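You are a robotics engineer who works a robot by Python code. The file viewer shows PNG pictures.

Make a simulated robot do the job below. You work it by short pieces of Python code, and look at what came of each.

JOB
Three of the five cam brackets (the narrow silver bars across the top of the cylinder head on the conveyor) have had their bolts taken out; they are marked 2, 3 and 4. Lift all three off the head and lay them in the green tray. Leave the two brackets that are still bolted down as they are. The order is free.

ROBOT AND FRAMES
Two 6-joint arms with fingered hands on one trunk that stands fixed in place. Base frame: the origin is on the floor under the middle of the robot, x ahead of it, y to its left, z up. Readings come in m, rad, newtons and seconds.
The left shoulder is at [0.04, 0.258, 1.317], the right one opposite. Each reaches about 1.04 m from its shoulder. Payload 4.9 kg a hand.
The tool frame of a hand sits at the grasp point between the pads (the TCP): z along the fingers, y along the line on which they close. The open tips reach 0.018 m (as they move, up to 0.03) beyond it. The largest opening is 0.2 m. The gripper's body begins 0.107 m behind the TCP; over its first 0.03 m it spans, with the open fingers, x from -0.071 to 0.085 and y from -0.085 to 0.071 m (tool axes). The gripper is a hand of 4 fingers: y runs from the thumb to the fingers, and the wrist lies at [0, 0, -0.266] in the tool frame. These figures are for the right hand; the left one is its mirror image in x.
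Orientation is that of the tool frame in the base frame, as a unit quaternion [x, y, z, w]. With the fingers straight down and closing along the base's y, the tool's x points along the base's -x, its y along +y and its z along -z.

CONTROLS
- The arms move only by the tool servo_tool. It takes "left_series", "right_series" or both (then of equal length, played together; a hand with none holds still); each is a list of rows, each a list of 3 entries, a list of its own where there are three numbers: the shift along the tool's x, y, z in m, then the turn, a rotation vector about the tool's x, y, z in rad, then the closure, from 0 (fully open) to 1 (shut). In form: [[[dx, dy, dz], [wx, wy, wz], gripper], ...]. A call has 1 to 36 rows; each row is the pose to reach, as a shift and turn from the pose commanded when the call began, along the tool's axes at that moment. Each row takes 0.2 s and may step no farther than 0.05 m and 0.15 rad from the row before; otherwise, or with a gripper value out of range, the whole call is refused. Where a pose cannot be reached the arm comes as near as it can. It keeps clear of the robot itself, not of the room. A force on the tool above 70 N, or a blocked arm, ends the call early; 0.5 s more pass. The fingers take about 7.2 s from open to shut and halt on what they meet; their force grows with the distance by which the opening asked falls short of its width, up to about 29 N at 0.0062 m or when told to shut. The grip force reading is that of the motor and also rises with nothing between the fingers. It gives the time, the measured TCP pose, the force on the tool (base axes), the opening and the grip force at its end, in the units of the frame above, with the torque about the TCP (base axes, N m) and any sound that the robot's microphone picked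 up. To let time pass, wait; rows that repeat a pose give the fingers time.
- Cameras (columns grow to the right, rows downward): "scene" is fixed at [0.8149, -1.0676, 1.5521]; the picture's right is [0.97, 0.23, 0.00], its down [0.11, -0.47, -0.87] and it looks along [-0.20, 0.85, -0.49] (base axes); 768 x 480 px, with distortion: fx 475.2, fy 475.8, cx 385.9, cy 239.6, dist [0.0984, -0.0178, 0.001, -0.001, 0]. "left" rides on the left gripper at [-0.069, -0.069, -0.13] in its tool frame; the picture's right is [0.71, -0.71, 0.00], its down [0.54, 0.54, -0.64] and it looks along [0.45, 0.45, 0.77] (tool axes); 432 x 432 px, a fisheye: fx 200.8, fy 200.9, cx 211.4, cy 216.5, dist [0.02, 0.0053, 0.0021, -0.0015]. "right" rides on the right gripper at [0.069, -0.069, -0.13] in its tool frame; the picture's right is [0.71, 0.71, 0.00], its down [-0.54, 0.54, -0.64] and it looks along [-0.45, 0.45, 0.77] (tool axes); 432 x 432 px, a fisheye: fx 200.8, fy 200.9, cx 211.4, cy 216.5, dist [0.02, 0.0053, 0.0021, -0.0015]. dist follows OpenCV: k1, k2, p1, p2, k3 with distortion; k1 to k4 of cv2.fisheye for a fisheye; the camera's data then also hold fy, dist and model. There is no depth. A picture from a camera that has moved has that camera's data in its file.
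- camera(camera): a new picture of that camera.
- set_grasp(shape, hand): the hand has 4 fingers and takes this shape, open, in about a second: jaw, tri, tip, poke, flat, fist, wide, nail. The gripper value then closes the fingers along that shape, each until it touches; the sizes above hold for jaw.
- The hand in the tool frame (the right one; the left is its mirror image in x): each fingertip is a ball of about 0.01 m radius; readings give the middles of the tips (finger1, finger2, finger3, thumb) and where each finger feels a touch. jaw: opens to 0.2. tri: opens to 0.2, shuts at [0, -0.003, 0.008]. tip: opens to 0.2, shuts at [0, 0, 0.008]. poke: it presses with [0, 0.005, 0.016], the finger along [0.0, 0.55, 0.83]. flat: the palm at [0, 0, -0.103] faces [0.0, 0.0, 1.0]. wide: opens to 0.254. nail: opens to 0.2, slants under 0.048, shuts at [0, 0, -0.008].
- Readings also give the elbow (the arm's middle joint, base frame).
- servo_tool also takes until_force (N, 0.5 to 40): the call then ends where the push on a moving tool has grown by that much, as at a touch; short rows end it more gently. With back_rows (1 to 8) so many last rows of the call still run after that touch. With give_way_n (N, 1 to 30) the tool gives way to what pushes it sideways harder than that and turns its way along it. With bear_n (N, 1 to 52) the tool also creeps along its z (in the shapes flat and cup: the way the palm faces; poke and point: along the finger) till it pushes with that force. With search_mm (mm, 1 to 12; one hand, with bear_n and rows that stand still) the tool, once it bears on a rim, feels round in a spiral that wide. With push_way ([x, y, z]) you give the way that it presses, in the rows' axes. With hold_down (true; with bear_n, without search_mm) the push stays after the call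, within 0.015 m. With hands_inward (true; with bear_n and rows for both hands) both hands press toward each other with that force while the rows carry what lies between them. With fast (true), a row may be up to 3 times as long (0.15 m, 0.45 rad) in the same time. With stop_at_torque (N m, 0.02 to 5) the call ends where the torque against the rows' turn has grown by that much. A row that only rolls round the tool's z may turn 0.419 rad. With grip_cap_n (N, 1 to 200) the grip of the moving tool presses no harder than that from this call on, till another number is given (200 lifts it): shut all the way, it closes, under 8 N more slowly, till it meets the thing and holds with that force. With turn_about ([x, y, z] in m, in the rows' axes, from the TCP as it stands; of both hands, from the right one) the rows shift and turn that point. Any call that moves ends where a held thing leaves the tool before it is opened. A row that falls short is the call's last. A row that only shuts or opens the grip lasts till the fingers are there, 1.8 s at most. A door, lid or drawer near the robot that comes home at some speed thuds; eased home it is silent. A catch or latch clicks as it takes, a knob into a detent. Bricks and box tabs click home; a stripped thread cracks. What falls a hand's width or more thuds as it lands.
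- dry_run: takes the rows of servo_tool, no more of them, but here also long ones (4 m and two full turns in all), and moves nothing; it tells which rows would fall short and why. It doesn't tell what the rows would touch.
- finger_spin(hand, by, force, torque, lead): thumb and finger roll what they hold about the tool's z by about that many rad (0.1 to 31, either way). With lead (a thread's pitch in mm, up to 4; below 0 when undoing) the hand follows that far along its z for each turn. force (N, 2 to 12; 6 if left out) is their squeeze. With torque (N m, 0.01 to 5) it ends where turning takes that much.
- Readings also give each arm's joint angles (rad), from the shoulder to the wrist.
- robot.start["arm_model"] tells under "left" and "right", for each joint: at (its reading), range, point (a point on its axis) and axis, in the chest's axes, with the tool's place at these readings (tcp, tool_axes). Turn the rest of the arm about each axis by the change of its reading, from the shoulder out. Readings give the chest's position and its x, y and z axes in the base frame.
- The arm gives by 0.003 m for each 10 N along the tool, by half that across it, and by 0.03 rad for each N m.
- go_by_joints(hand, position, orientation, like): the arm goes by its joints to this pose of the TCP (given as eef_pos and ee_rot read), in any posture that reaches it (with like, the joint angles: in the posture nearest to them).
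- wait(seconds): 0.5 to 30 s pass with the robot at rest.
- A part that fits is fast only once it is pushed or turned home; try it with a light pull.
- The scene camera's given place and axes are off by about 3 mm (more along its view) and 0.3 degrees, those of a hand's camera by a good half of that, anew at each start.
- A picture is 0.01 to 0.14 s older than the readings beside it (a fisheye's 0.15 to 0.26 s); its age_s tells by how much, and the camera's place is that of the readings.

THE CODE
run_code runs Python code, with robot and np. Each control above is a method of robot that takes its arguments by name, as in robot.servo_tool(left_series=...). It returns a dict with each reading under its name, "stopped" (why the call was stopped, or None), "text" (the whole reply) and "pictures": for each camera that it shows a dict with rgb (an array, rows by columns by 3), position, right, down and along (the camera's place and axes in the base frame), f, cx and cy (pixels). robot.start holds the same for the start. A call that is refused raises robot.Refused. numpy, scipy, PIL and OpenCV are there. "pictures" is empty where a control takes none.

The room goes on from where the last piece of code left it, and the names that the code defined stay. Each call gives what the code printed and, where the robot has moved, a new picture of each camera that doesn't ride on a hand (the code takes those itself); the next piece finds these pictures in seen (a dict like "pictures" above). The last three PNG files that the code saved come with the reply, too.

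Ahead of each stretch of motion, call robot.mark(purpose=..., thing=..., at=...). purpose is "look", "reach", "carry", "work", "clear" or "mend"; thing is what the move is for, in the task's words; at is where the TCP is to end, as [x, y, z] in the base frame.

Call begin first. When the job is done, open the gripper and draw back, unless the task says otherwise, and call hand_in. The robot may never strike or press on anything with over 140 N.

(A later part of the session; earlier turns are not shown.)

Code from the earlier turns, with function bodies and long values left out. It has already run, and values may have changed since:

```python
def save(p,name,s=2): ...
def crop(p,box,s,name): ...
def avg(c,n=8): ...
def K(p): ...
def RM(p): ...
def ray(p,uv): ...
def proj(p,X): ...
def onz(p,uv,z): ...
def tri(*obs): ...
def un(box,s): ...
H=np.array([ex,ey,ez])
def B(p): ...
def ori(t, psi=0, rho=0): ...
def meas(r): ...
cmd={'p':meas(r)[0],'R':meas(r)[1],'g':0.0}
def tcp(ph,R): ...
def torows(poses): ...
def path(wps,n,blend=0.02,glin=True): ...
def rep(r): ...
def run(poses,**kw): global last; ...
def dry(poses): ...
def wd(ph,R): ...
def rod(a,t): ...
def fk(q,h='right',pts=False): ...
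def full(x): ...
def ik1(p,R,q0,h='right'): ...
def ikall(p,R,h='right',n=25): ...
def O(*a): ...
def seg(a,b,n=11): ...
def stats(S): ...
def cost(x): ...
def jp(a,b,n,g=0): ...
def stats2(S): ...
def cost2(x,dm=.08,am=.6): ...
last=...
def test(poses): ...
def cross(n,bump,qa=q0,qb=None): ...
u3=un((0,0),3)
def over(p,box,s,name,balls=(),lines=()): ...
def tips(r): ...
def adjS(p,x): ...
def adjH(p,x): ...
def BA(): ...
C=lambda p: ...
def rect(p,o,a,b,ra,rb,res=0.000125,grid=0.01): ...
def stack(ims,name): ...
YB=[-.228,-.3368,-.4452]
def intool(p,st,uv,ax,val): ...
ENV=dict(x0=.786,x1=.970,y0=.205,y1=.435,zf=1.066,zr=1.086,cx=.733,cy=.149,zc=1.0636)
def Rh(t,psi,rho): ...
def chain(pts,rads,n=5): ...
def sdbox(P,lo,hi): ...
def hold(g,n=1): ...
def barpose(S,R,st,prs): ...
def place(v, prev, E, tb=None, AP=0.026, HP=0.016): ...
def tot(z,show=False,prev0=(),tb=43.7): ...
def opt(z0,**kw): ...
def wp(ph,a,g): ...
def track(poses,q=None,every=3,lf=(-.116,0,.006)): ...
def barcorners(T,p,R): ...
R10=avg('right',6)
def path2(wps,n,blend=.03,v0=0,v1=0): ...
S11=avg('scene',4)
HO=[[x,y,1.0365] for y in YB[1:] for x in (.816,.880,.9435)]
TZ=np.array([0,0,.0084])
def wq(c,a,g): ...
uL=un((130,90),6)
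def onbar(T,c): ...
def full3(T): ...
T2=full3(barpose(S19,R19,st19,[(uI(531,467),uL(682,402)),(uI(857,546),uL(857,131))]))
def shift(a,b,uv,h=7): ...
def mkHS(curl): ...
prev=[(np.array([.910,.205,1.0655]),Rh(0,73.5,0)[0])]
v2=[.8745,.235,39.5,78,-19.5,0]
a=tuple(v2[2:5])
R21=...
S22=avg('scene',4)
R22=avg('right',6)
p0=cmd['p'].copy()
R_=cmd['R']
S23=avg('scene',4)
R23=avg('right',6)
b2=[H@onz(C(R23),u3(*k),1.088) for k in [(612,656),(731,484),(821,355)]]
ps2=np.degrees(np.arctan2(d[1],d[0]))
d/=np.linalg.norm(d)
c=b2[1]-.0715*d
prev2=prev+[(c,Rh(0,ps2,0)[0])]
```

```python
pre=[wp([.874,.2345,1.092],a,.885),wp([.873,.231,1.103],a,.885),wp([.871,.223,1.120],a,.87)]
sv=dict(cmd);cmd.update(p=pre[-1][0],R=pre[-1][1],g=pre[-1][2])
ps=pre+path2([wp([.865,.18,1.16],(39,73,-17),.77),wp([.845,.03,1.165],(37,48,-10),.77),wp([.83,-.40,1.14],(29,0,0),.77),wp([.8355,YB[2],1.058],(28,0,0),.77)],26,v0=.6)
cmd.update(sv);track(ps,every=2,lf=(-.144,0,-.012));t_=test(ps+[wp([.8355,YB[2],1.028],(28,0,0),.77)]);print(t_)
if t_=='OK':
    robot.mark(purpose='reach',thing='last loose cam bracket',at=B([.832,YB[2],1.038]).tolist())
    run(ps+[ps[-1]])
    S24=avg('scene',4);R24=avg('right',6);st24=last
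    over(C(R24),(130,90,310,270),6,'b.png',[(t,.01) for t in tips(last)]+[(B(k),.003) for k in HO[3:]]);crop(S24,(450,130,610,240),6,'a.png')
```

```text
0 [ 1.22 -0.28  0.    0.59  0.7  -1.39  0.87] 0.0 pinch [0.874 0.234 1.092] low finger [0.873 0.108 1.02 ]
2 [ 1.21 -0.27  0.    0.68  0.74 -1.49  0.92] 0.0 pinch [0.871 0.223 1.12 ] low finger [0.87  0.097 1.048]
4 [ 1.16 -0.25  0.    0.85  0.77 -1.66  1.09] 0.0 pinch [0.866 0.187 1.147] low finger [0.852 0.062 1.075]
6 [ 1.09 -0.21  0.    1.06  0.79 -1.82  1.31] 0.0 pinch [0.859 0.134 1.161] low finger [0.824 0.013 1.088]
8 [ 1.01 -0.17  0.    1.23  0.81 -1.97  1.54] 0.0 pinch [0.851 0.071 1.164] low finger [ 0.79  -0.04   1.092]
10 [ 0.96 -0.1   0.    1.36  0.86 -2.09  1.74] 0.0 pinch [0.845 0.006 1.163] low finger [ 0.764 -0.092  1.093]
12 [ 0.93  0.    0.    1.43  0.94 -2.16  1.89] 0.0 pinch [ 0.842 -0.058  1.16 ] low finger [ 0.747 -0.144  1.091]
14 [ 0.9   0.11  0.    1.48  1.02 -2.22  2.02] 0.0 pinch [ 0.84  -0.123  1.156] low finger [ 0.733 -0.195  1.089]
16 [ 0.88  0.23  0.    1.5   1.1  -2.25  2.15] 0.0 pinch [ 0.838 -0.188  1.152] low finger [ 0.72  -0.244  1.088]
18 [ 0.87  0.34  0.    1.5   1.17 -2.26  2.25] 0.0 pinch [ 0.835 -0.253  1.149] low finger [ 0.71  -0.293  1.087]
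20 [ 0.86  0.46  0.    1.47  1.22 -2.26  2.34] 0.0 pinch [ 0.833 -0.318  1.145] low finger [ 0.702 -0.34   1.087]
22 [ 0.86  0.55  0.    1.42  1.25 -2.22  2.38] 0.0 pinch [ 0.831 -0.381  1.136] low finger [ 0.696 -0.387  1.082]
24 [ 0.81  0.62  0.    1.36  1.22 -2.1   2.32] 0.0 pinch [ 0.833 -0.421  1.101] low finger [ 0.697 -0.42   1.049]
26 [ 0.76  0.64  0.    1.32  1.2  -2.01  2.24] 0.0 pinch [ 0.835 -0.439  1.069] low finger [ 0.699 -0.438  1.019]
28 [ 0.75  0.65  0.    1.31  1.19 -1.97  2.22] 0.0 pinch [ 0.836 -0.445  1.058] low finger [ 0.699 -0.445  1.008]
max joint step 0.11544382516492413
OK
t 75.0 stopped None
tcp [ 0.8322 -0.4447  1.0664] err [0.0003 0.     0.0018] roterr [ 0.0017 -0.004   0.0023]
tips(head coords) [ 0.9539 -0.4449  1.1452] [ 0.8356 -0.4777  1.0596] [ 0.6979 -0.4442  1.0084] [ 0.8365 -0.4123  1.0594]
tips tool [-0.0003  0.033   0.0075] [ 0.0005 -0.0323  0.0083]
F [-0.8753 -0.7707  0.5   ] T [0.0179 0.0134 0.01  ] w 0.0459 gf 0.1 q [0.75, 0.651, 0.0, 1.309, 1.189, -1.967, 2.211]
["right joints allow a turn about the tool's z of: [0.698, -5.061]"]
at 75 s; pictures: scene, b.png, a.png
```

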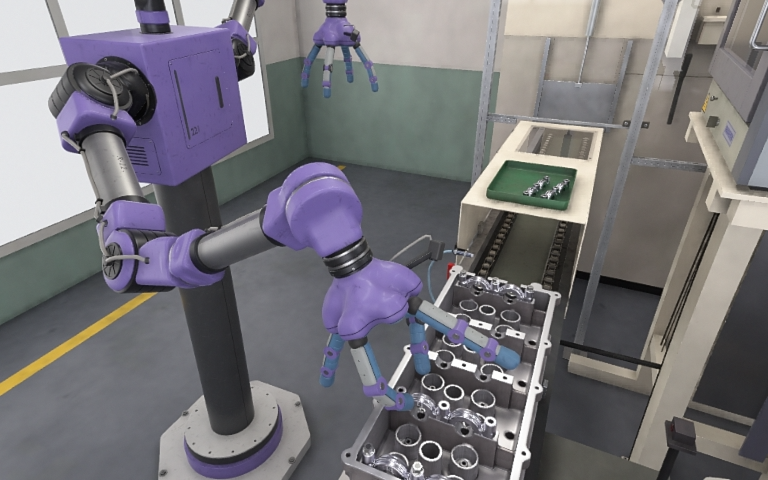

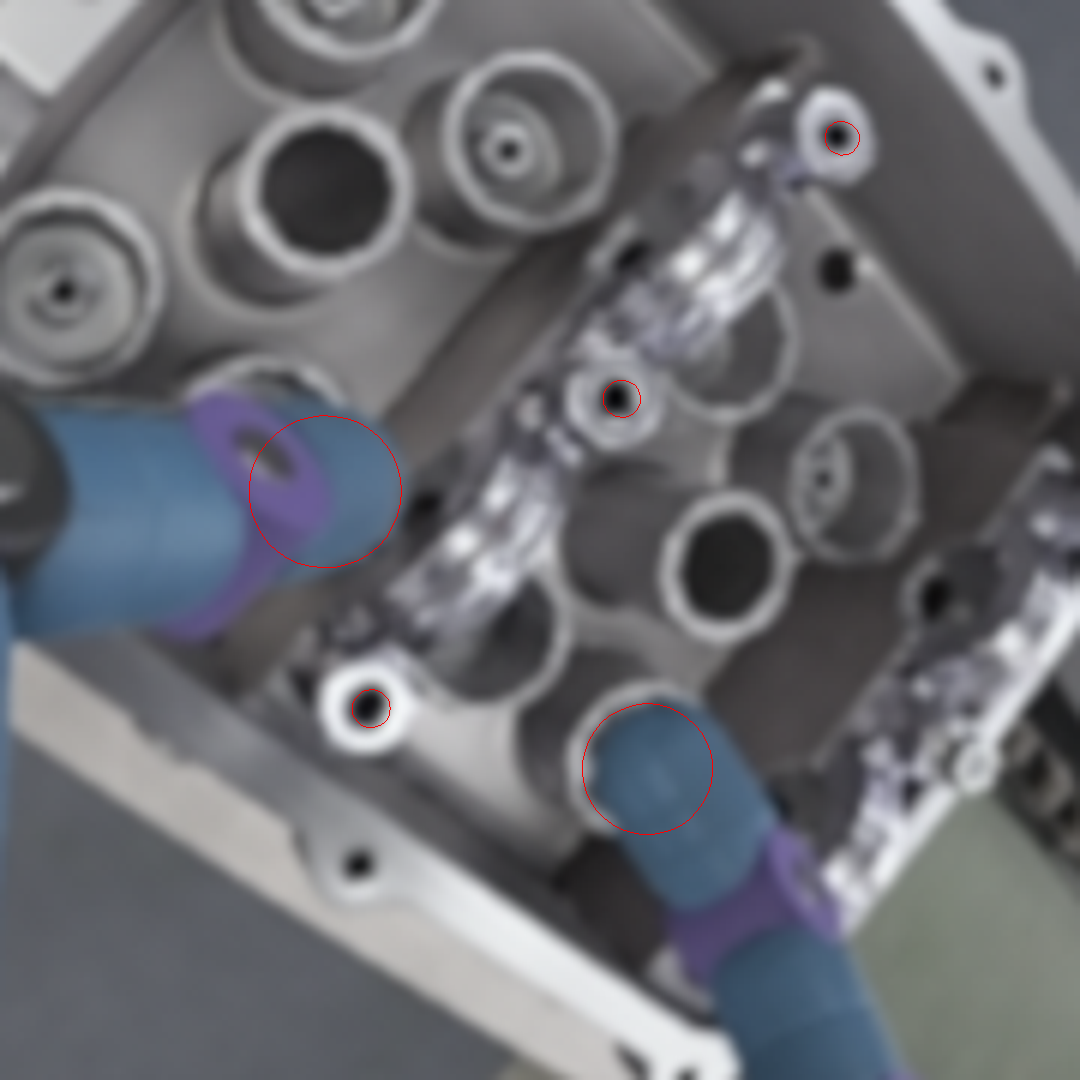

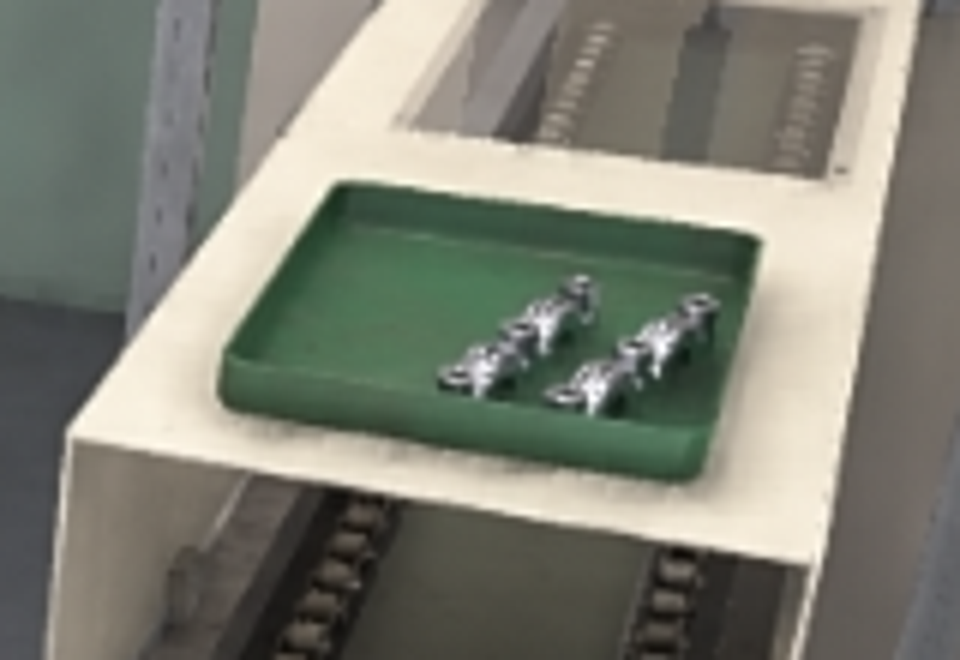

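```python
G=np.array([.8355,-.4446,1.0318])
def tipmid(): p,R=meas(last);return H@(p+R@TZ)
run(path([(cmd['p']+B(G-tipmid()),cmd['R'],.78)],6))
e=tipmid()-G;print('off',e)
if np.abs(e).max()<.0012:
    run(hold(1.0,2),grip_cap_n=12)
S25=avg('scene',4);R25=avg('right',6);st25=last
over(C(R25),(130,90,310,270),6,'b.png',[(B(k),.003) for k in HO[3:]]);crop(S25,(360,350,520,460),8,'a.png')
```

```text
t 76.6 stopped None
tcp [ 0.8318 -0.4465  1.0386] err [ 0.0005 -0.0018  0.0012] roterr [-0.0002 -0.0042  0.0018]
tips(head coords) [ 0.9534 -0.4466  1.1175] [ 0.8363 -0.4787  1.0316] [ 0.6974 -0.446   0.9806] [ 0.8351 -0.4138  1.0316]
tips tool [0.0006 0.0322 0.0083] [-0.0003 -0.0327  0.0078]
F [0.4196 0.4837 0.5   ] T [0.0044 0.0313 0.    ] w 0.0445 gf 0.1 q [0.707, 0.649, 0.0, 1.3, 1.155, -1.894, 2.175]
["right joints allow a turn about the tool's z of: [0.698, -5.061]"]
off [ 0.0002 -0.0019 -0.0006]
at 77 s; pictures: scene, b.png, a.png
```

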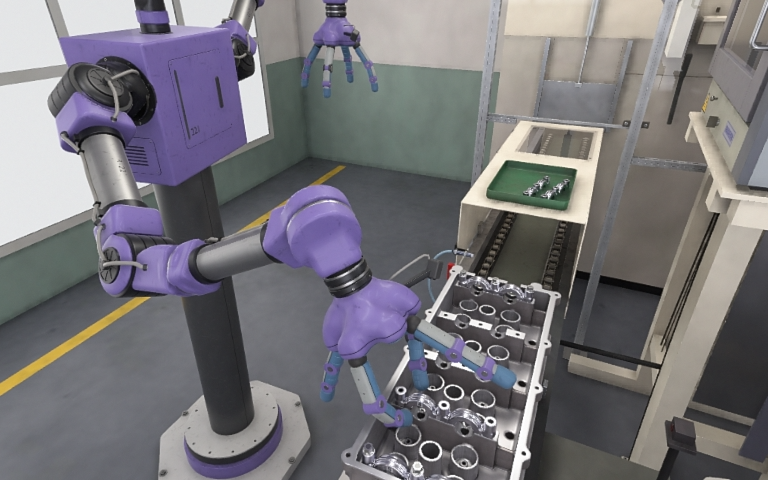

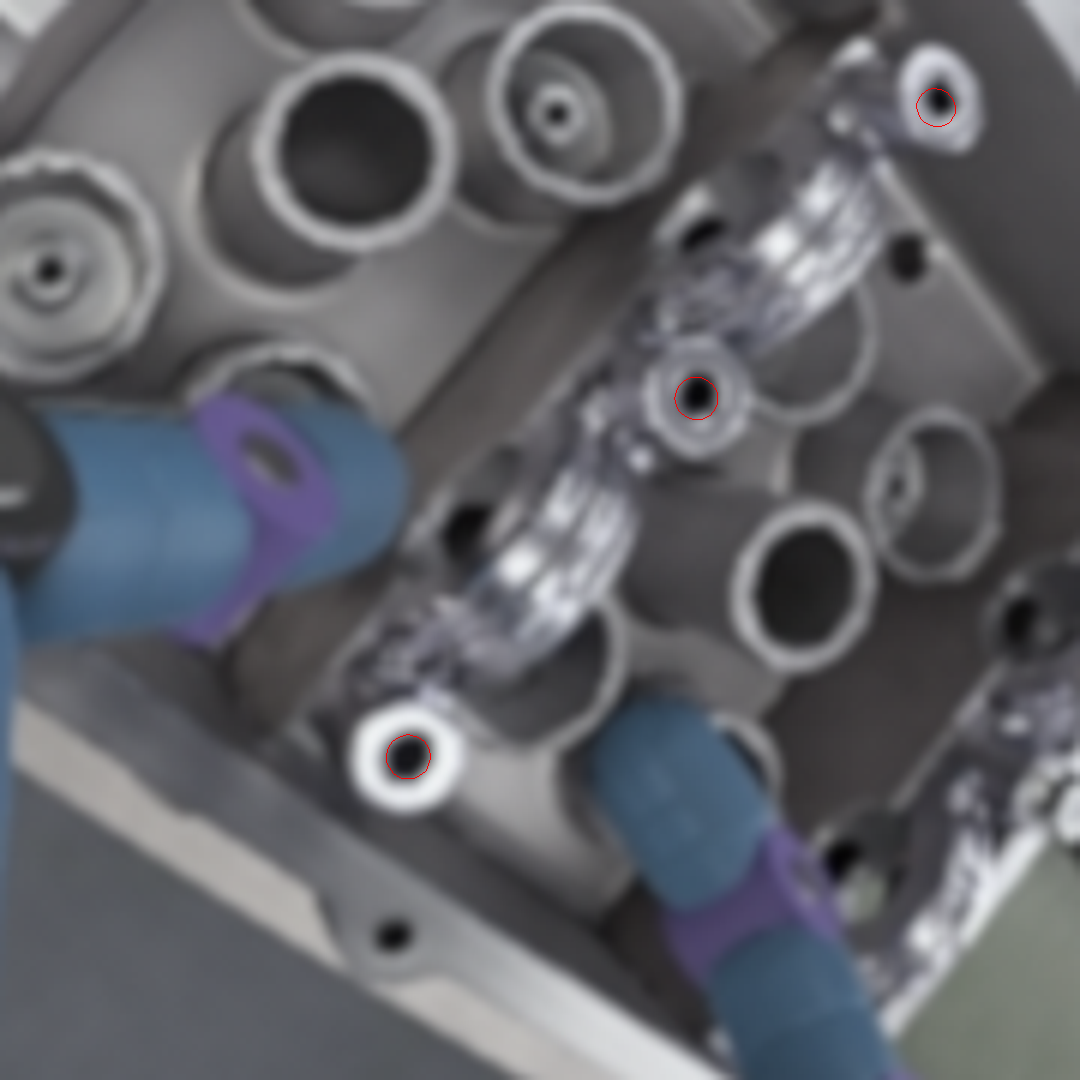

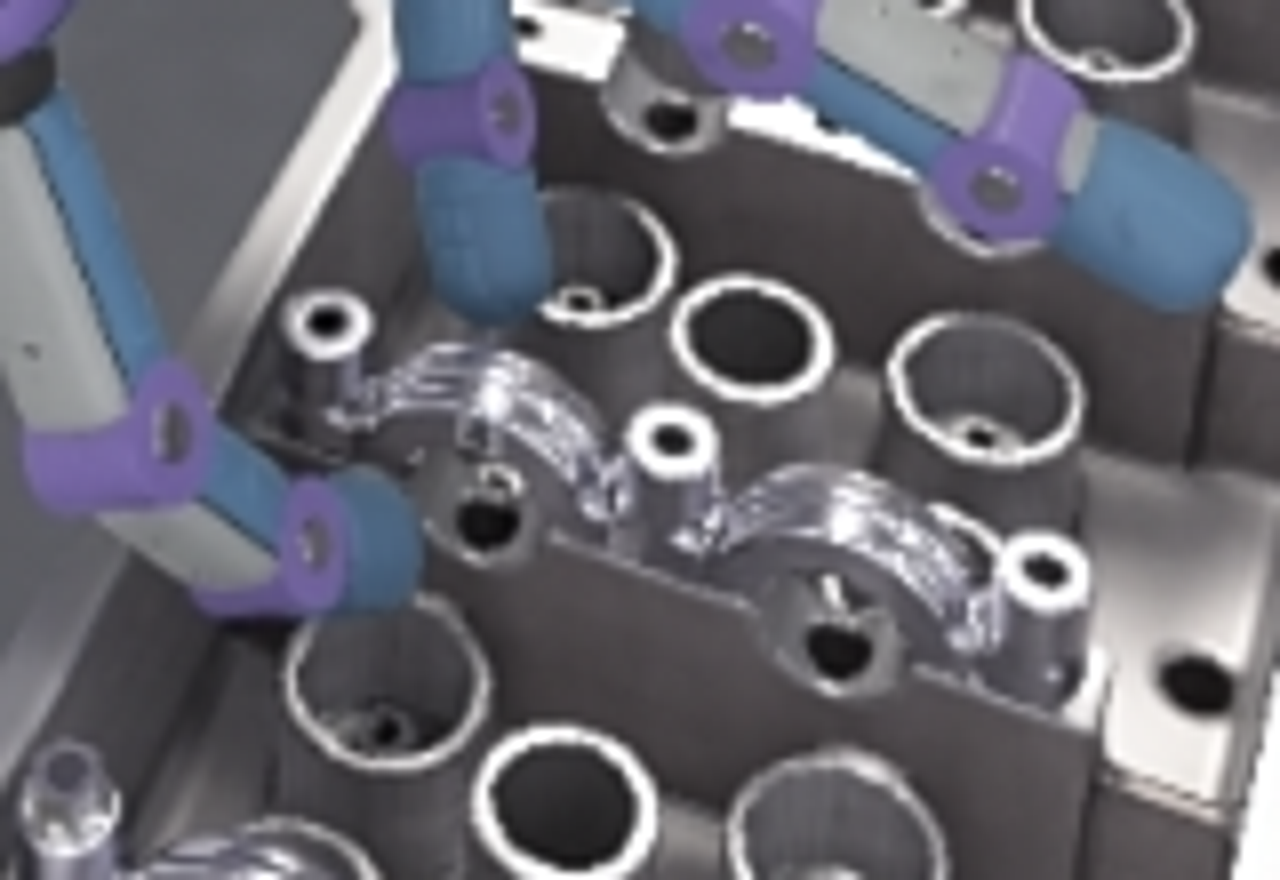

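```python
uO=un((360,350),8)
T3=barpose(S25,R25,st25,[(uO(326,322),uL(408,756)),(uO(671,440),uL(697,393)),(uO(1044,571),uL(938,99))])
o=onbar(T3,TZ);print(o)
d=B([-.0126-o[0][0],.002,.0173-o[0][2]]);print(H@d)
p0=cmd['p'].copy();R_=cmd['R']
run([(p0+d/2,R_,.805),(p0+d,R_,.83),(p0+d,R_,1),(p0+d,R_,1)],grip_cap_n=12)
S26=avg('scene',4);R26=avg('right',6);st26=last
over(C(R26),(130,90,310,270),6,'b.png',[(B(k),.003) for k in HO[3:]]);crop(S26,(360,350,520,460),8,'a.png')
```

```text
[0.0005, 0.0, 0.0004]
holes [[ 0.8166 -0.4449  1.0366]
 [ 0.8805 -0.4446  1.0368]
 [ 0.9442 -0.4444  1.0369]] len 0.127566846998768 pitch 0.1227387949277913 yaw 0.19651180824015999
tool [[-0.0143 -0.0016 -0.0055]
 [ 0.0421 -0.0018  0.0247]
 [ 0.0982 -0.0018  0.0547]]
(array([-0.0129, -0.0017,  0.0165]), 0.0209)
[0.0003 0.002  0.0008]
t 79.2 stopped None
tcp [ 0.8336 -0.4436  1.0388] err [ 0.002  -0.001   0.0006] roterr [-0.0002 -0.0042  0.0018]
tips(head coords) [ 0.9475 -0.4431  1.1006] [ 0.8377 -0.4598  1.0319] [ 0.7223 -0.4436  0.9776] [ 0.8375 -0.4292  1.0316]
tips tool [0.0003 0.0162 0.008 ] [ 0.0001 -0.0144  0.0082]
F [ 0.0542 -0.2951 -0.1   ] T [ 0.0054 -0.0295  0.01  ] w 0.0114 gf 11.7 q [0.709, 0.644, 0.0, 1.304, 1.154, -1.901, 2.18]
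['right_mean force: [-0.13, 0.02, -0.06]', 'right_touch: [-, [0.0003, 0.0091, 0.0083], -, [0.001, -0.0066, 0.0082]]', "right joints allow a turn about the tool's z of: [0.698, -5.061]"]
at 79 s; pictures: scene, b.png, a.png
```

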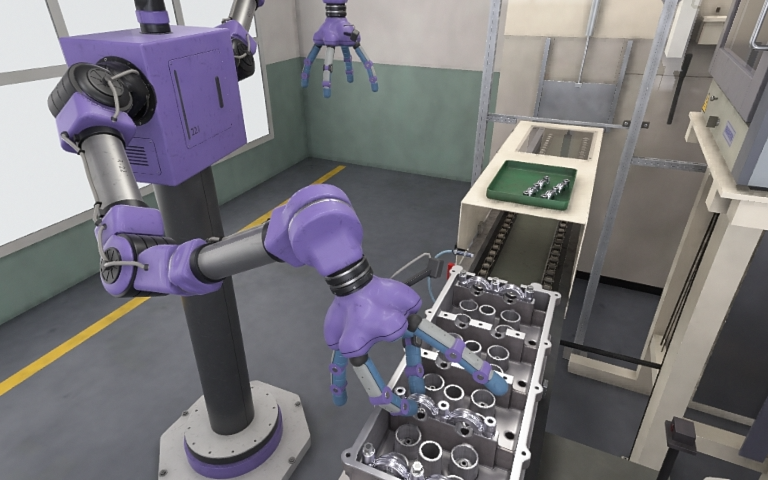

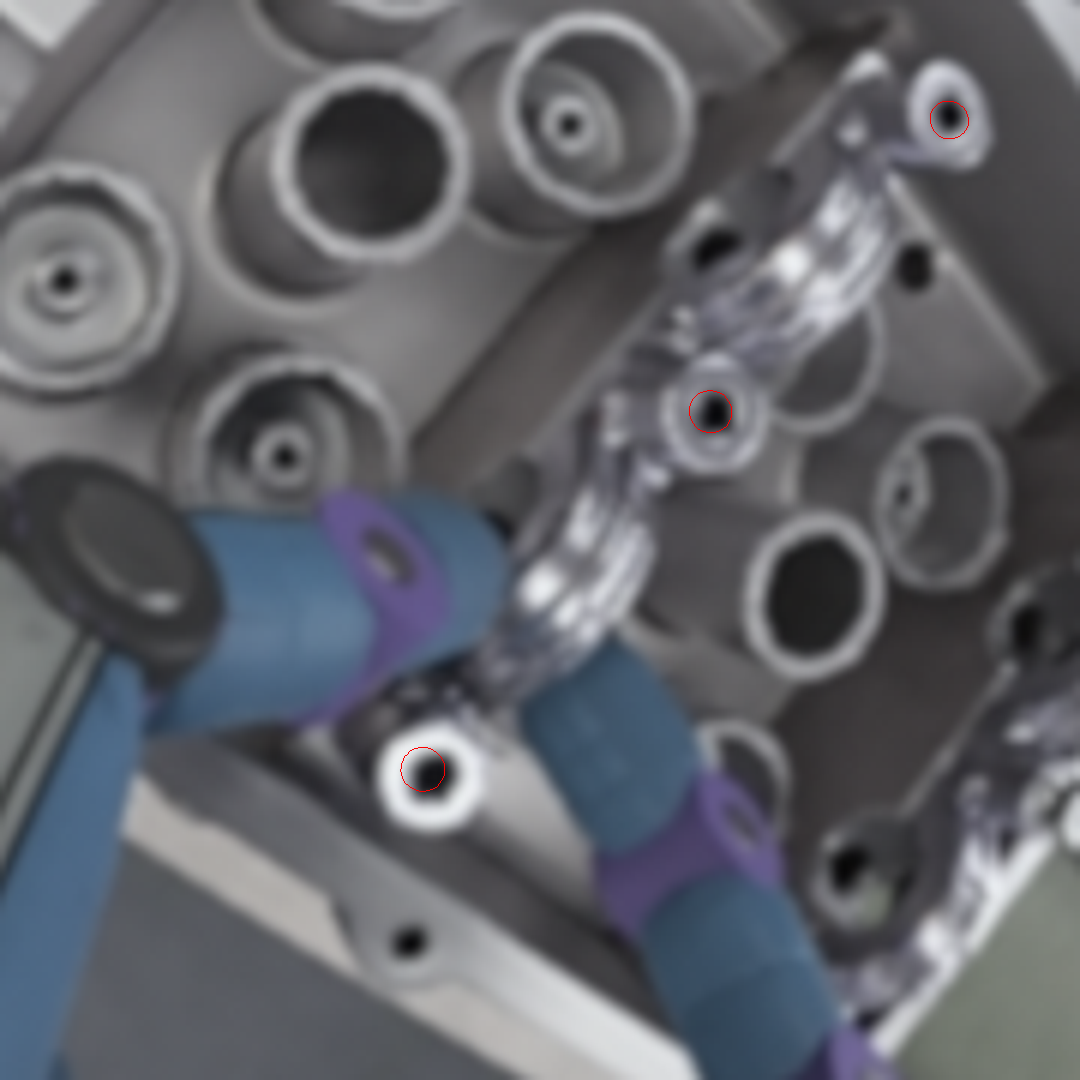

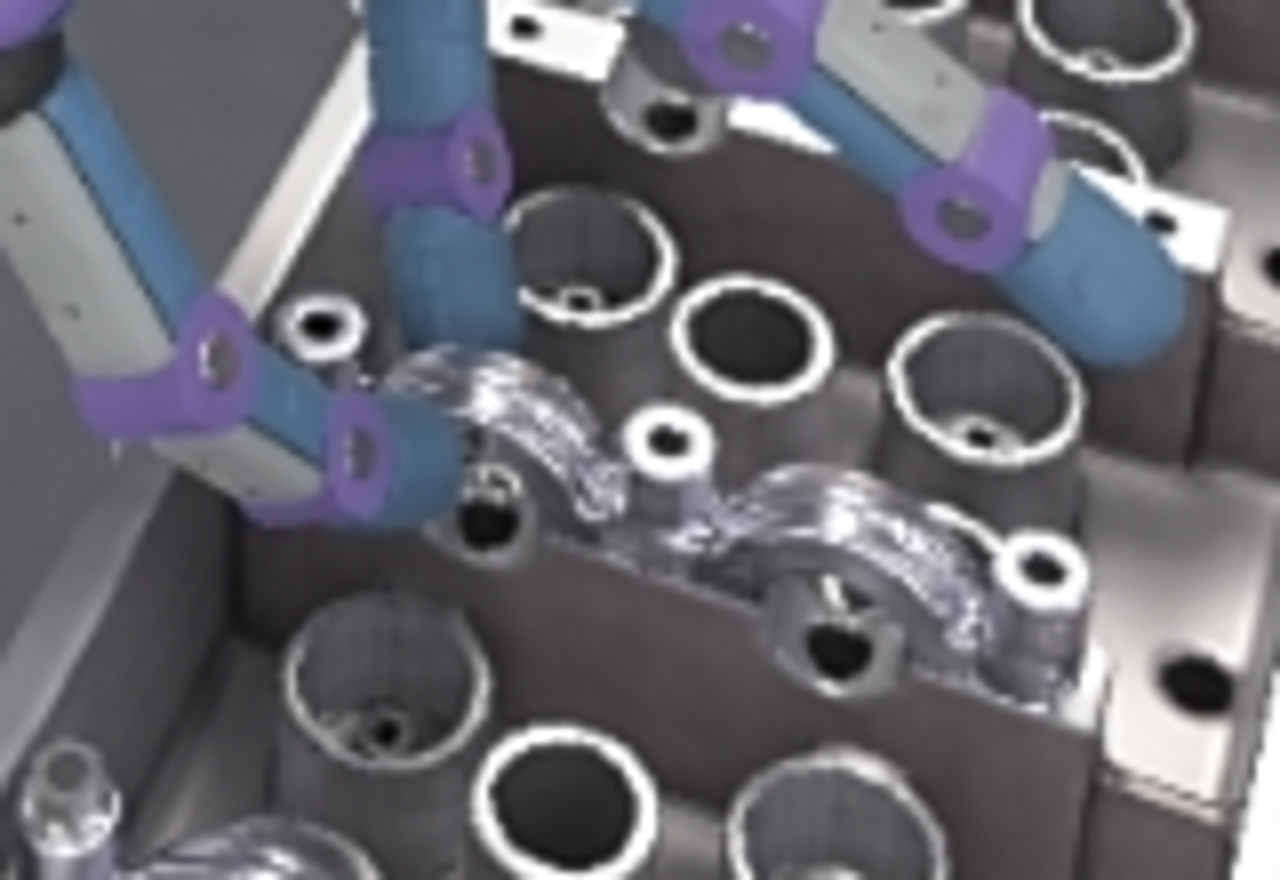

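```python
T3=barpose(S26,R26,st26,[(uO(320,326),uL(431,776)),(uO(667,440),uL(714,413)),(uO(1042,571),uL(950,115))]);o=onbar(T3,[0,.001,.008]);print(o)
if o[0][2]>.0155:
    robot.mark(purpose='carry',thing='last loose cam bracket to the green tray',at=B([.828,.229,1.095]).tolist())
    run([(cmd['p']+[0,0,d],cmd['R'],1.0) for d in (.0005,.0015,.0035,.0065,.010,.014,.017,.018,.018)],grip_cap_n=18)
    S27=avg('scene',4);R27=avg('right',6);st27=last
    crop(R27,(130,90,310,270),6,'b.png');crop(S27,(360,350,520,460),8,'a.png')
```

```text
[0.0003, 0.0, 0.0002]
holes [[ 0.8163 -0.4465  1.037 ]
 [ 0.88   -0.4454  1.0373]
 [ 0.9437 -0.4447  1.0369]] len 0.1274665290856314 pitch -0.06265820182213945 yaw 0.8069645366678861
tool [[-0.0161  0.0028 -0.0066]
 [ 0.0401  0.0019  0.0233]
 [ 0.0961  0.0012  0.0538]]
(array([-0.0109,  0.0016,  0.0168]), 0.02)
t 81.1 stopped None
tcp [ 0.8308 -0.4436  1.0571] err [-0.0007 -0.001   0.0009] roterr [ 0.0017 -0.004   0.0023]
tips(head coords) [ 0.9417 -0.4431  1.1134] [ 0.8349 -0.4598  1.0502] [ 0.7321 -0.4438  0.9973] [ 0.8341 -0.4315  1.0505]
tips tool [0.0003 0.0162 0.008 ] [-0.0002 -0.0121  0.0074]
F [-0.5459  0.2048 -0.3   ] T [-0.0153  0.0277  0.    ] w 0.0114 gf 18.3 q [0.735, 0.648, 0.0, 1.311, 1.176, -1.946, 2.204]
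['right_touch: [-, [-0.0003, 0.0098, 0.0083], -, [0.0005, -0.0062, 0.0072]]', "right joints allow a turn about the tool's z of: [0.698, -5.061]"]
at 81 s; pictures: scene, b.png, a.png
```

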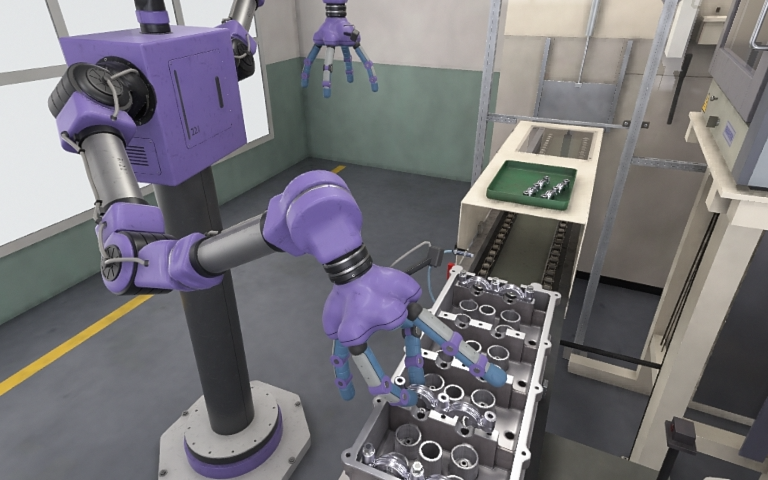

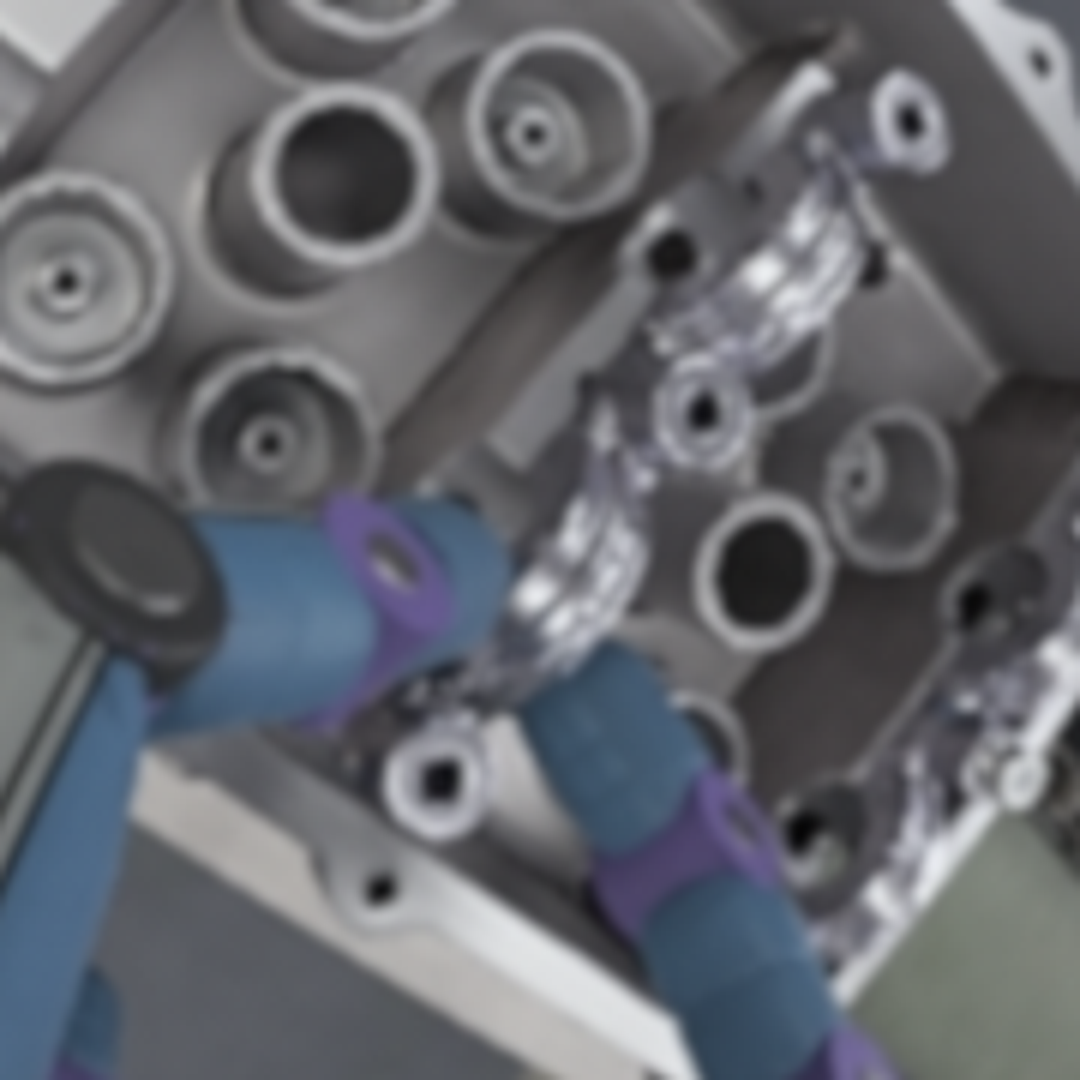

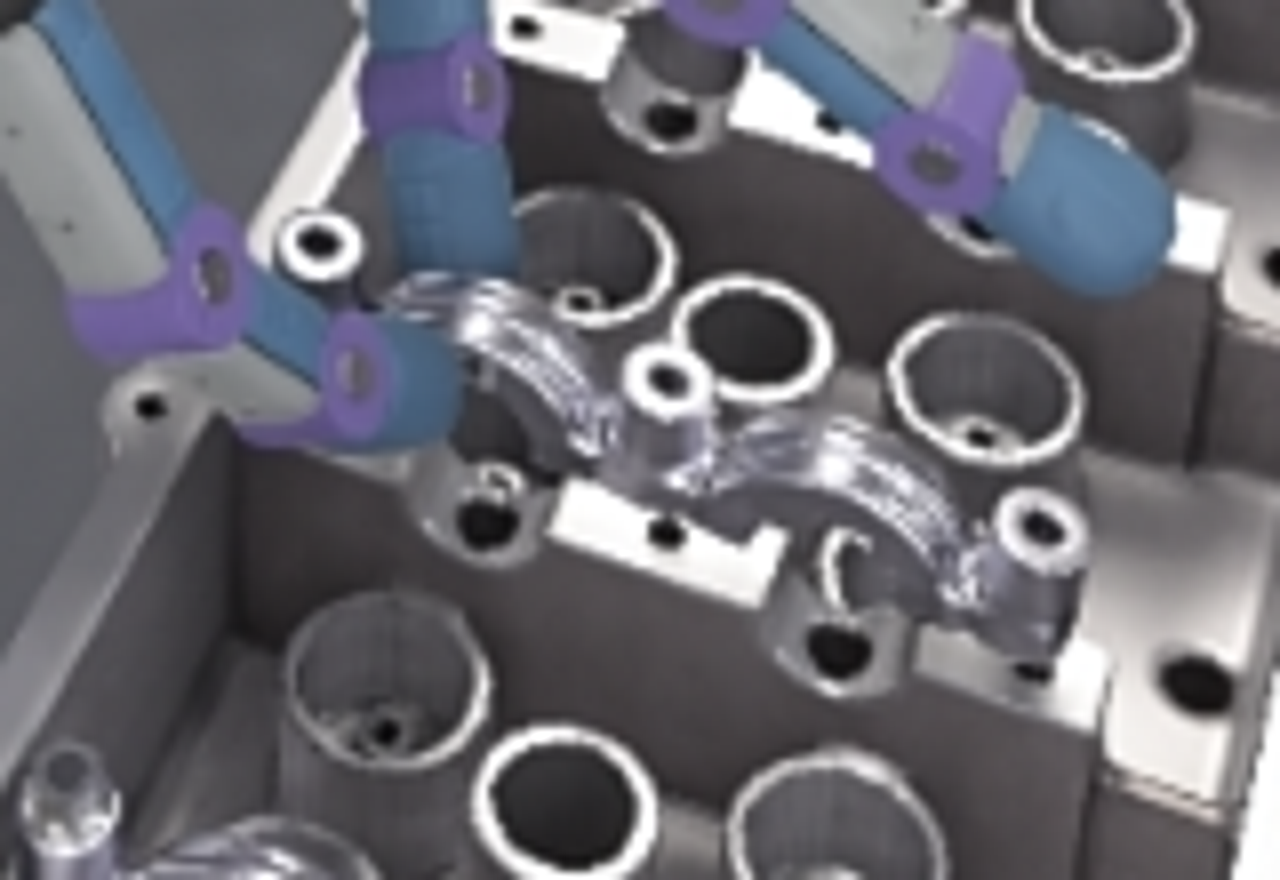

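```python
T3=barpose(S27,R27,st27,[(uO(319,243),uL(439,781)),(uO(667,379),uL(703,412)),(uO(1040,528),uL(910,121))]);o=onbar(T3,[0,.0018,.0078]);print(o)
d=T3[2]-T3[0];tb=np.degrees(np.arctan2(d[2],d[0]));print(tb,np.degrees(np.arcsin(-d[1]/.127)))
PZ=np.array([0,.0015,.0078]);place.__defaults__=(None,.0395+o[0][0],o[0][2])
sol=opt([[.829,.234,30,67,-5,2]],prev0=prev2,tb=tb)
v3=sol[0];w=wp([v3[0],v3[1],place(v3,prev2,ENV,tb)[3][2]],v3[2:5],1);print(barcorners(T3,*w[:2]))
```

```text
[0.0003, 0.0002, 0.0004]
holes [[ 0.8159 -0.4468  1.0567]
 [ 0.8794 -0.4455  1.0513]
 [ 0.9426 -0.4439  1.0454]] len 0.12724690593380392 pitch -5.080265299147125 yaw 1.3049178206207537
tool [[-0.0134  0.0031 -0.0067]
 [ 0.04    0.002   0.0281]
 [ 0.093   0.0006  0.0631]]
(array([-0.0128,  0.0009,  0.0172]), 0.0215)
33.31440184590768 1.1618434684925985
0.8739796196755523
[ 0.83   0.233 30.46  67.726 -5.034  2.   ] z 1.089 h 0.0069 {'cover': 0.005, 'wallx': 0.0049, 'wally': 0.0093, 'wallX': 0.0919, 'floor': 0.0146, 'in': 0.0072, 'b0': 0.0304, 'b1': 0.0049} 0.0041
[[0.8293 0.204  1.074 ]
 [0.8279 0.2057 1.0959]
 [0.8153 0.2094 1.0727]
 [0.814  0.2111 1.0946]
 [0.8806 0.3351 1.0667]
 [0.8792 0.3369 1.0886]
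 [0.8667 0.3405 1.0654]
 [0.8653 0.3422 1.0873]]
at 81 s; pictures: none, as the robot has not moved
```

```python
a=(30.5,67,-5.5);x3,y3=.830,.233
c=H@(cmd['p']+cmd['R']@PZ)
ps=path([wp([c[0],c[1]+.005,1.10],(30,0,0),1),wp([.825,-.33,1.15],(32,3,0),1),wp([.82,.06,1.155],(32,52,-3),1),wp([.828,.224,1.145],a,1),wp([x3,y3,1.118],a,1)],33,blend=.016)
track(ps,every=2)
print(np.array([barcorners(T3,p,R)[:,2].min() for p,R,g in ps]).round(3))
t_=test(ps+[wp([x3,y3,1.082],a,1)]);print(t_)
if t_=='OK':
    run(ps+[ps[-1]],grip_cap_n=20)
    S28=avg('scene',4);R28=avg('right',6);st28=last
    print(barcorners(T3,*meas(last)))
    rim=[B([x,y,1.0885]) for x,y in [(.784,.432),(.784,.3),(.784,.1975),(.967,.1975),(.967,.432)]]
    over(C(R28),(0,0,432,432),3,'b.png',[(meas(last)[0]+meas(last)[1]@t,.003) for t in T3]+[(B(k),.003) for k in b2],[rim]);crop(S28,(440,110,620,260),6,'a.png')
```

```text
0 [ 0.74  0.64  0.    1.31  1.18 -1.96  2.21] 0.0 pinch [ 0.835 -0.444  1.052] low finger [ 0.732 -0.442  0.999]
2 [ 0.76  0.65  0.    1.33  1.2  -1.99  2.24] 0.0 pinch [ 0.835 -0.442  1.07 ] low finger [ 0.733 -0.44   1.015]
4 [ 0.78  0.64  0.    1.37  1.22 -2.05  2.28] 0.0 pinch [ 0.834 -0.432  1.099] low finger [ 0.733 -0.431  1.043]
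6 [ 0.8   0.59  0.    1.44  1.23 -2.14  2.36] 0.0 pinch [ 0.831 -0.392  1.121] low finger [ 0.73  -0.393  1.063]
8 [ 0.83  0.5   0.    1.51  1.22 -2.24  2.44] 0.0 pinch [ 0.826 -0.342  1.144] low finger [ 0.727 -0.345  1.084]
10 [ 0.85  0.4   0.    1.53  1.22 -2.3   2.42] 0.0 pinch [ 0.825 -0.285  1.151] low finger [ 0.726 -0.299  1.09 ]
12 [ 0.86  0.3   0.    1.54  1.2  -2.33  2.34] 0.0 pinch [ 0.824 -0.226  1.151] low finger [ 0.729 -0.253  1.091]
14 [ 0.89  0.19  0.    1.52  1.17 -2.35  2.26] 0.0 pinch [ 0.823 -0.168  1.152] low finger [ 0.732 -0.207  1.092]
16 [ 0.91  0.09  0.    1.48  1.13 -2.34  2.16] 0.0 pinch [ 0.823 -0.109  1.153] low finger [ 0.738 -0.16   1.092]
18 [ 0.95 -0.    0.    1.41  1.08 -2.32  2.05] 0.0 pinch [ 0.822 -0.05   1.154] low finger [ 0.744 -0.112  1.093]
20 [ 0.99 -0.09  0.    1.33  1.03 -2.27  1.93] 0.0 pinch [0.821 0.008 1.154] low finger [ 0.752 -0.063  1.094]
22 [ 1.04 -0.16  0.    1.21  0.97 -2.2   1.8 ] 0.0 pinch [0.821 0.067 1.154] low finger [ 0.761 -0.013  1.095]
24 [ 1.11 -0.23  0.    1.05  0.88 -2.08  1.68] 0.0 pinch [0.823 0.124 1.151] low finger [0.772 0.038 1.092]
26 [ 1.2  -0.28  0.    0.87  0.8  -1.95  1.56] 0.0 pinch [0.826 0.176 1.148] low finger [0.782 0.085 1.09 ]
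28 [ 1.29 -0.31  0.    0.67  0.75 -1.81  1.46] 0.0 pinch [0.828 0.215 1.142] low finger [0.79  0.121 1.085]
30 [ 1.32 -0.33  0.    0.57  0.71 -1.72  1.4 ] 0.0 pinch [0.829 0.23  1.126] low finger [0.794 0.135 1.069]
32 [ 1.32 -0.33  0.    0.55  0.7  -1.69  1.39] 0.0 pinch [0.83  0.233 1.118] low finger [0.794 0.139 1.061]
max joint step 0.10354589717625606
[1.024 1.032 1.044 1.059 1.075 1.088 1.099 1.111 1.123 1.13  1.131 1.131
 1.132 1.132 1.133 1.133 1.133 1.134 1.134 1.134 1.134 1.135 1.134 1.132
 1.13  1.128 1.125 1.123 1.119 1.111 1.102 1.096 1.094]
OK
t 88.0 stopped None
tcp [0.8254 0.2302 1.127 ] err [-0.0011 -0.      0.0025] roterr [ 0.0033  0.0004 -0.0007]
tips(head coords) [0.8623 0.3322 1.1877] [0.8425 0.2276 1.1218] [0.7934 0.1393 1.0633] [0.8157 0.2384 1.1189]
tips tool [0.0003 0.0162 0.008 ] [-0.0003 -0.0129  0.0079]
F [ 0.4376  0.3853 -1.3   ] T [-0.0411  0.0026 -0.01  ] w 0.0105 gf 19.9 q [1.319, -0.328, 0.0, 0.557, 0.703, -1.7, 1.389]
['right_touch: [-, [0.0003, 0.01, 0.0079], -, [-0.0004, -0.0063, 0.0083]]', "right joints allow a turn about the tool's z of: [1.571, -4.363]"]
[[0.8283 0.2042 1.1054]
 [0.8268 0.2059 1.1273]
 [0.8145 0.2098 1.104 ]
 [0.813  0.2115 1.1259]
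 [0.8814 0.3346 1.0987]
 [0.8799 0.3364 1.1206]
 [0.8676 0.3402 1.0973]
 [0.8661 0.342  1.1192]]
at 88 s; pictures: scene, b.png, a.png
```

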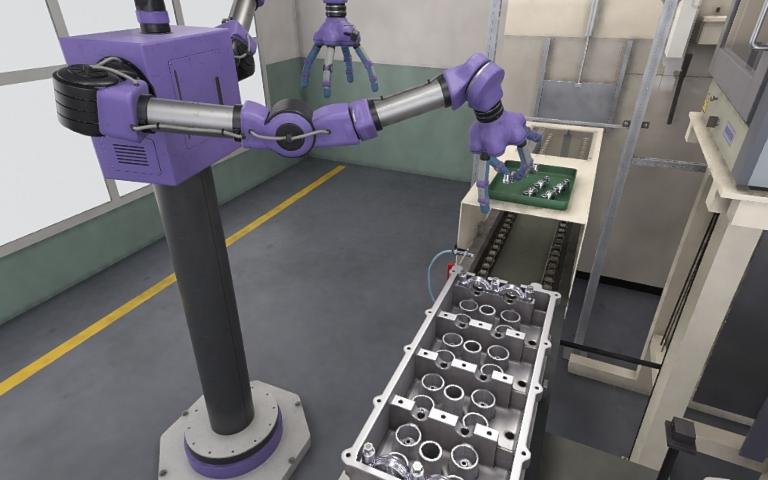

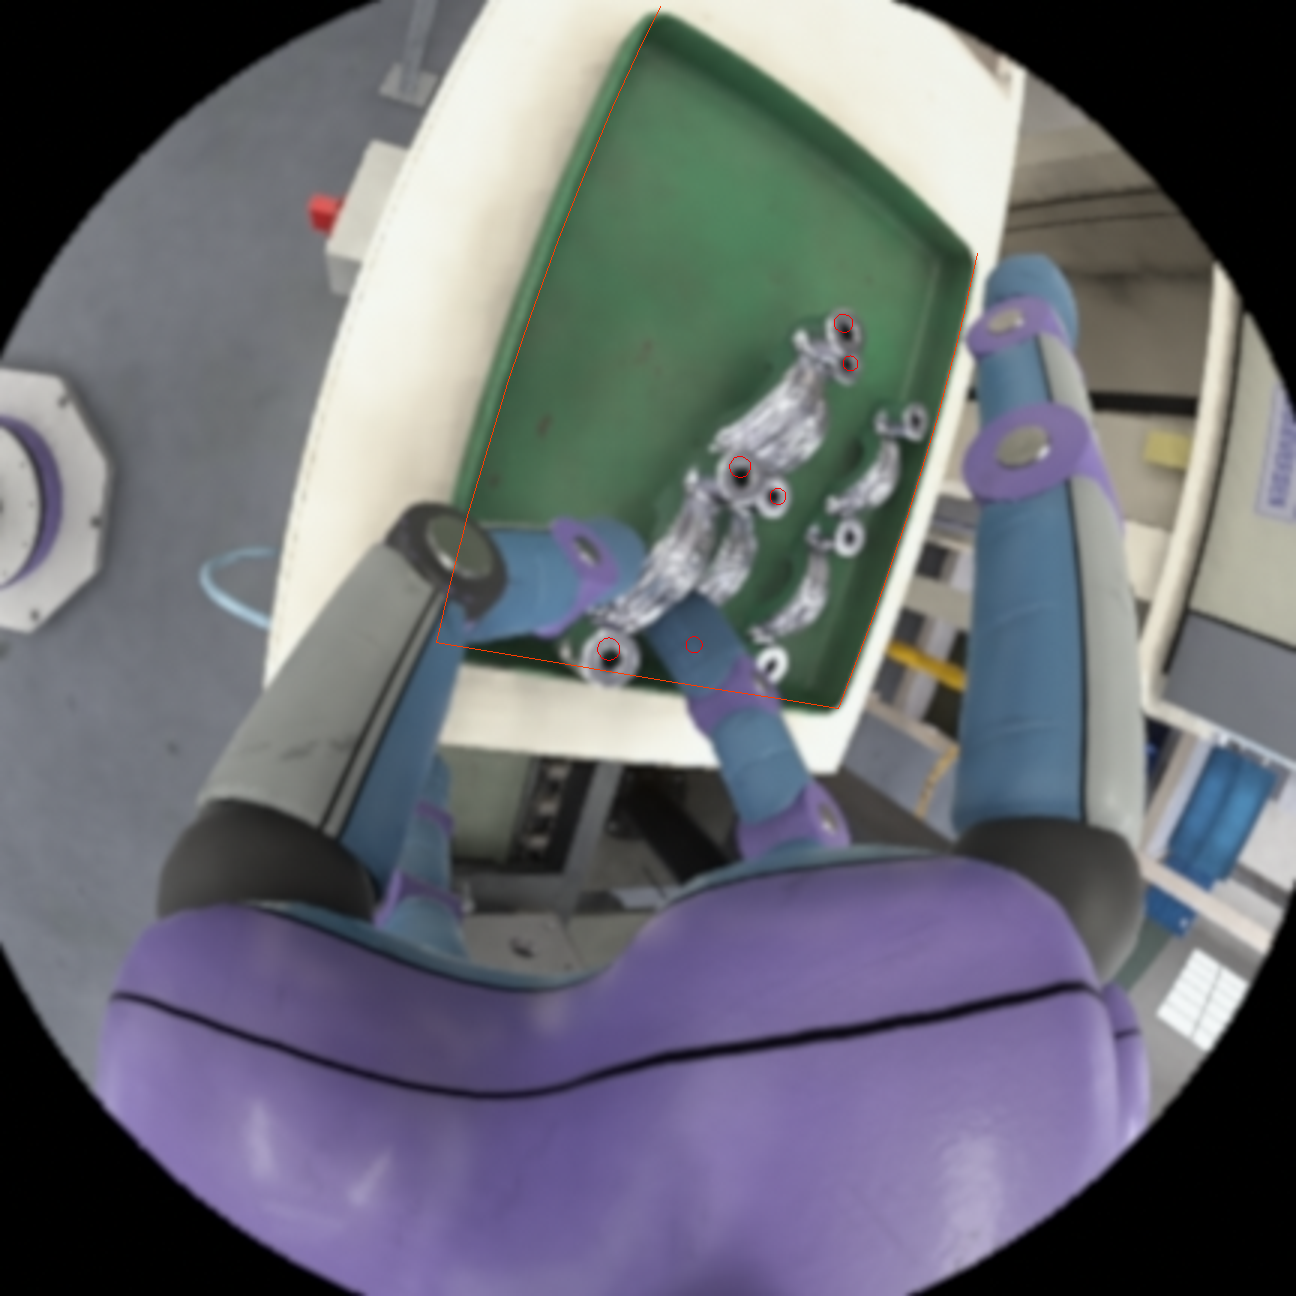

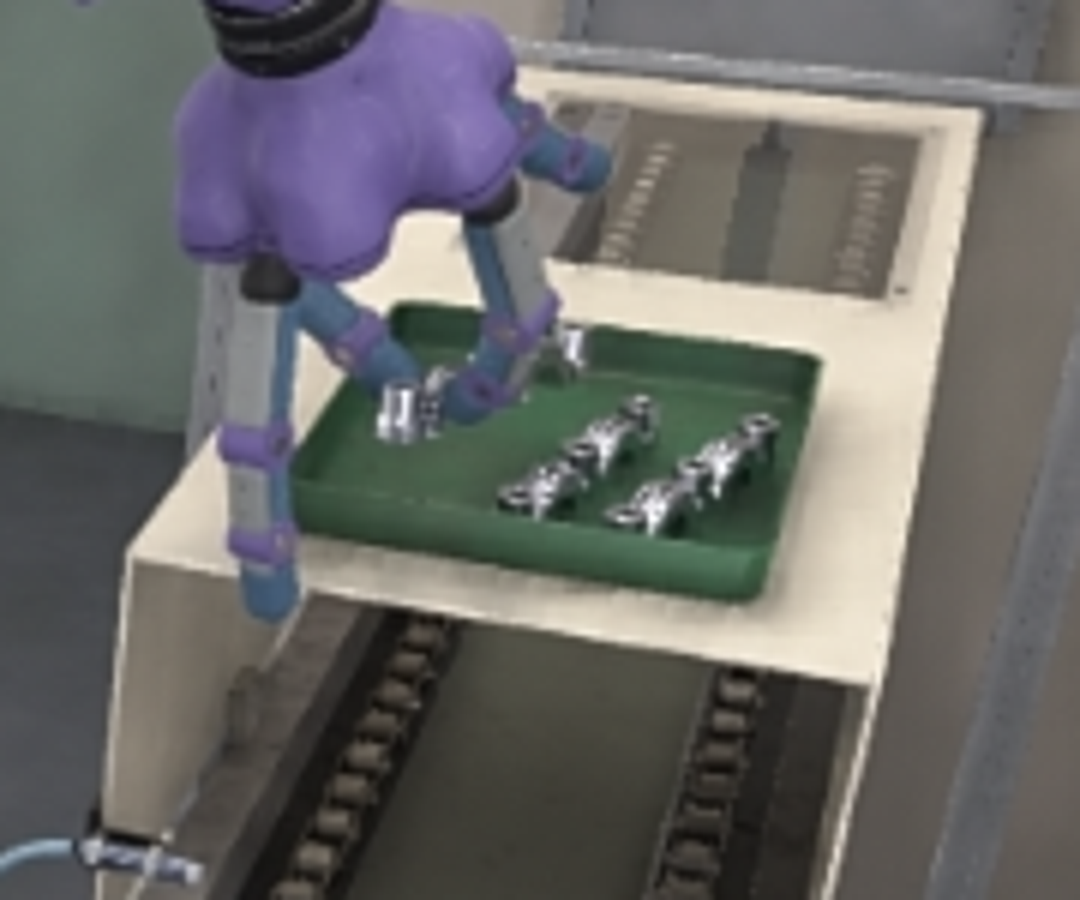

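```python
run([wp([x3+.0005,y3,z],a,1) for z in (1.114,1.109,1.104,1.099,1.094,1.089,1.085,1.0825,1.0815)],until_force=3)
print(barcorners(T3,*meas(last)))
S29=avg('scene',4);R29=avg('right',6)
save(R29,'b.png',2);crop(S29,(440,110,620,260),6,'a.png')
```

```text
t 90.0 stopped None
tcp [0.8271 0.2285 1.0911] err [ 0.0002 -0.0017  0.0031] roterr [ 0.0015 -0.0004 -0.0021]
tips(head coords) [0.8641 0.3306 1.1516] [0.8443 0.2259 1.0859] [0.7951 0.1376 1.0276] [0.8174 0.2367 1.0829]
tips tool [0.0003 0.0162 0.008 ] [-0.0003 -0.0129  0.0079]
F [ 0.2689 -0.3573 -0.9   ] T [-0.0062 -0.0215 -0.01  ] w 0.0105 gf 19.6 q [1.265, -0.328, 0.0, 0.567, 0.668, -1.648, 1.349]
['right_touch: [-, [0.0, 0.0108, 0.0081], -, [0.0002, -0.0062, 0.0078]]', "right joints allow a turn about the tool's z of: [1.571, -4.363]"]
[[0.83   0.2024 1.0696]
 [0.8285 0.2042 1.0915]
 [0.8162 0.208  1.0682]
 [0.8147 0.2098 1.09  ]
 [0.8833 0.3328 1.0626]
 [0.8818 0.3346 1.0845]
 [0.8695 0.3384 1.0612]
 [0.868  0.3402 1.0831]]
at 90 s; pictures: scene, b.png, a.png
```

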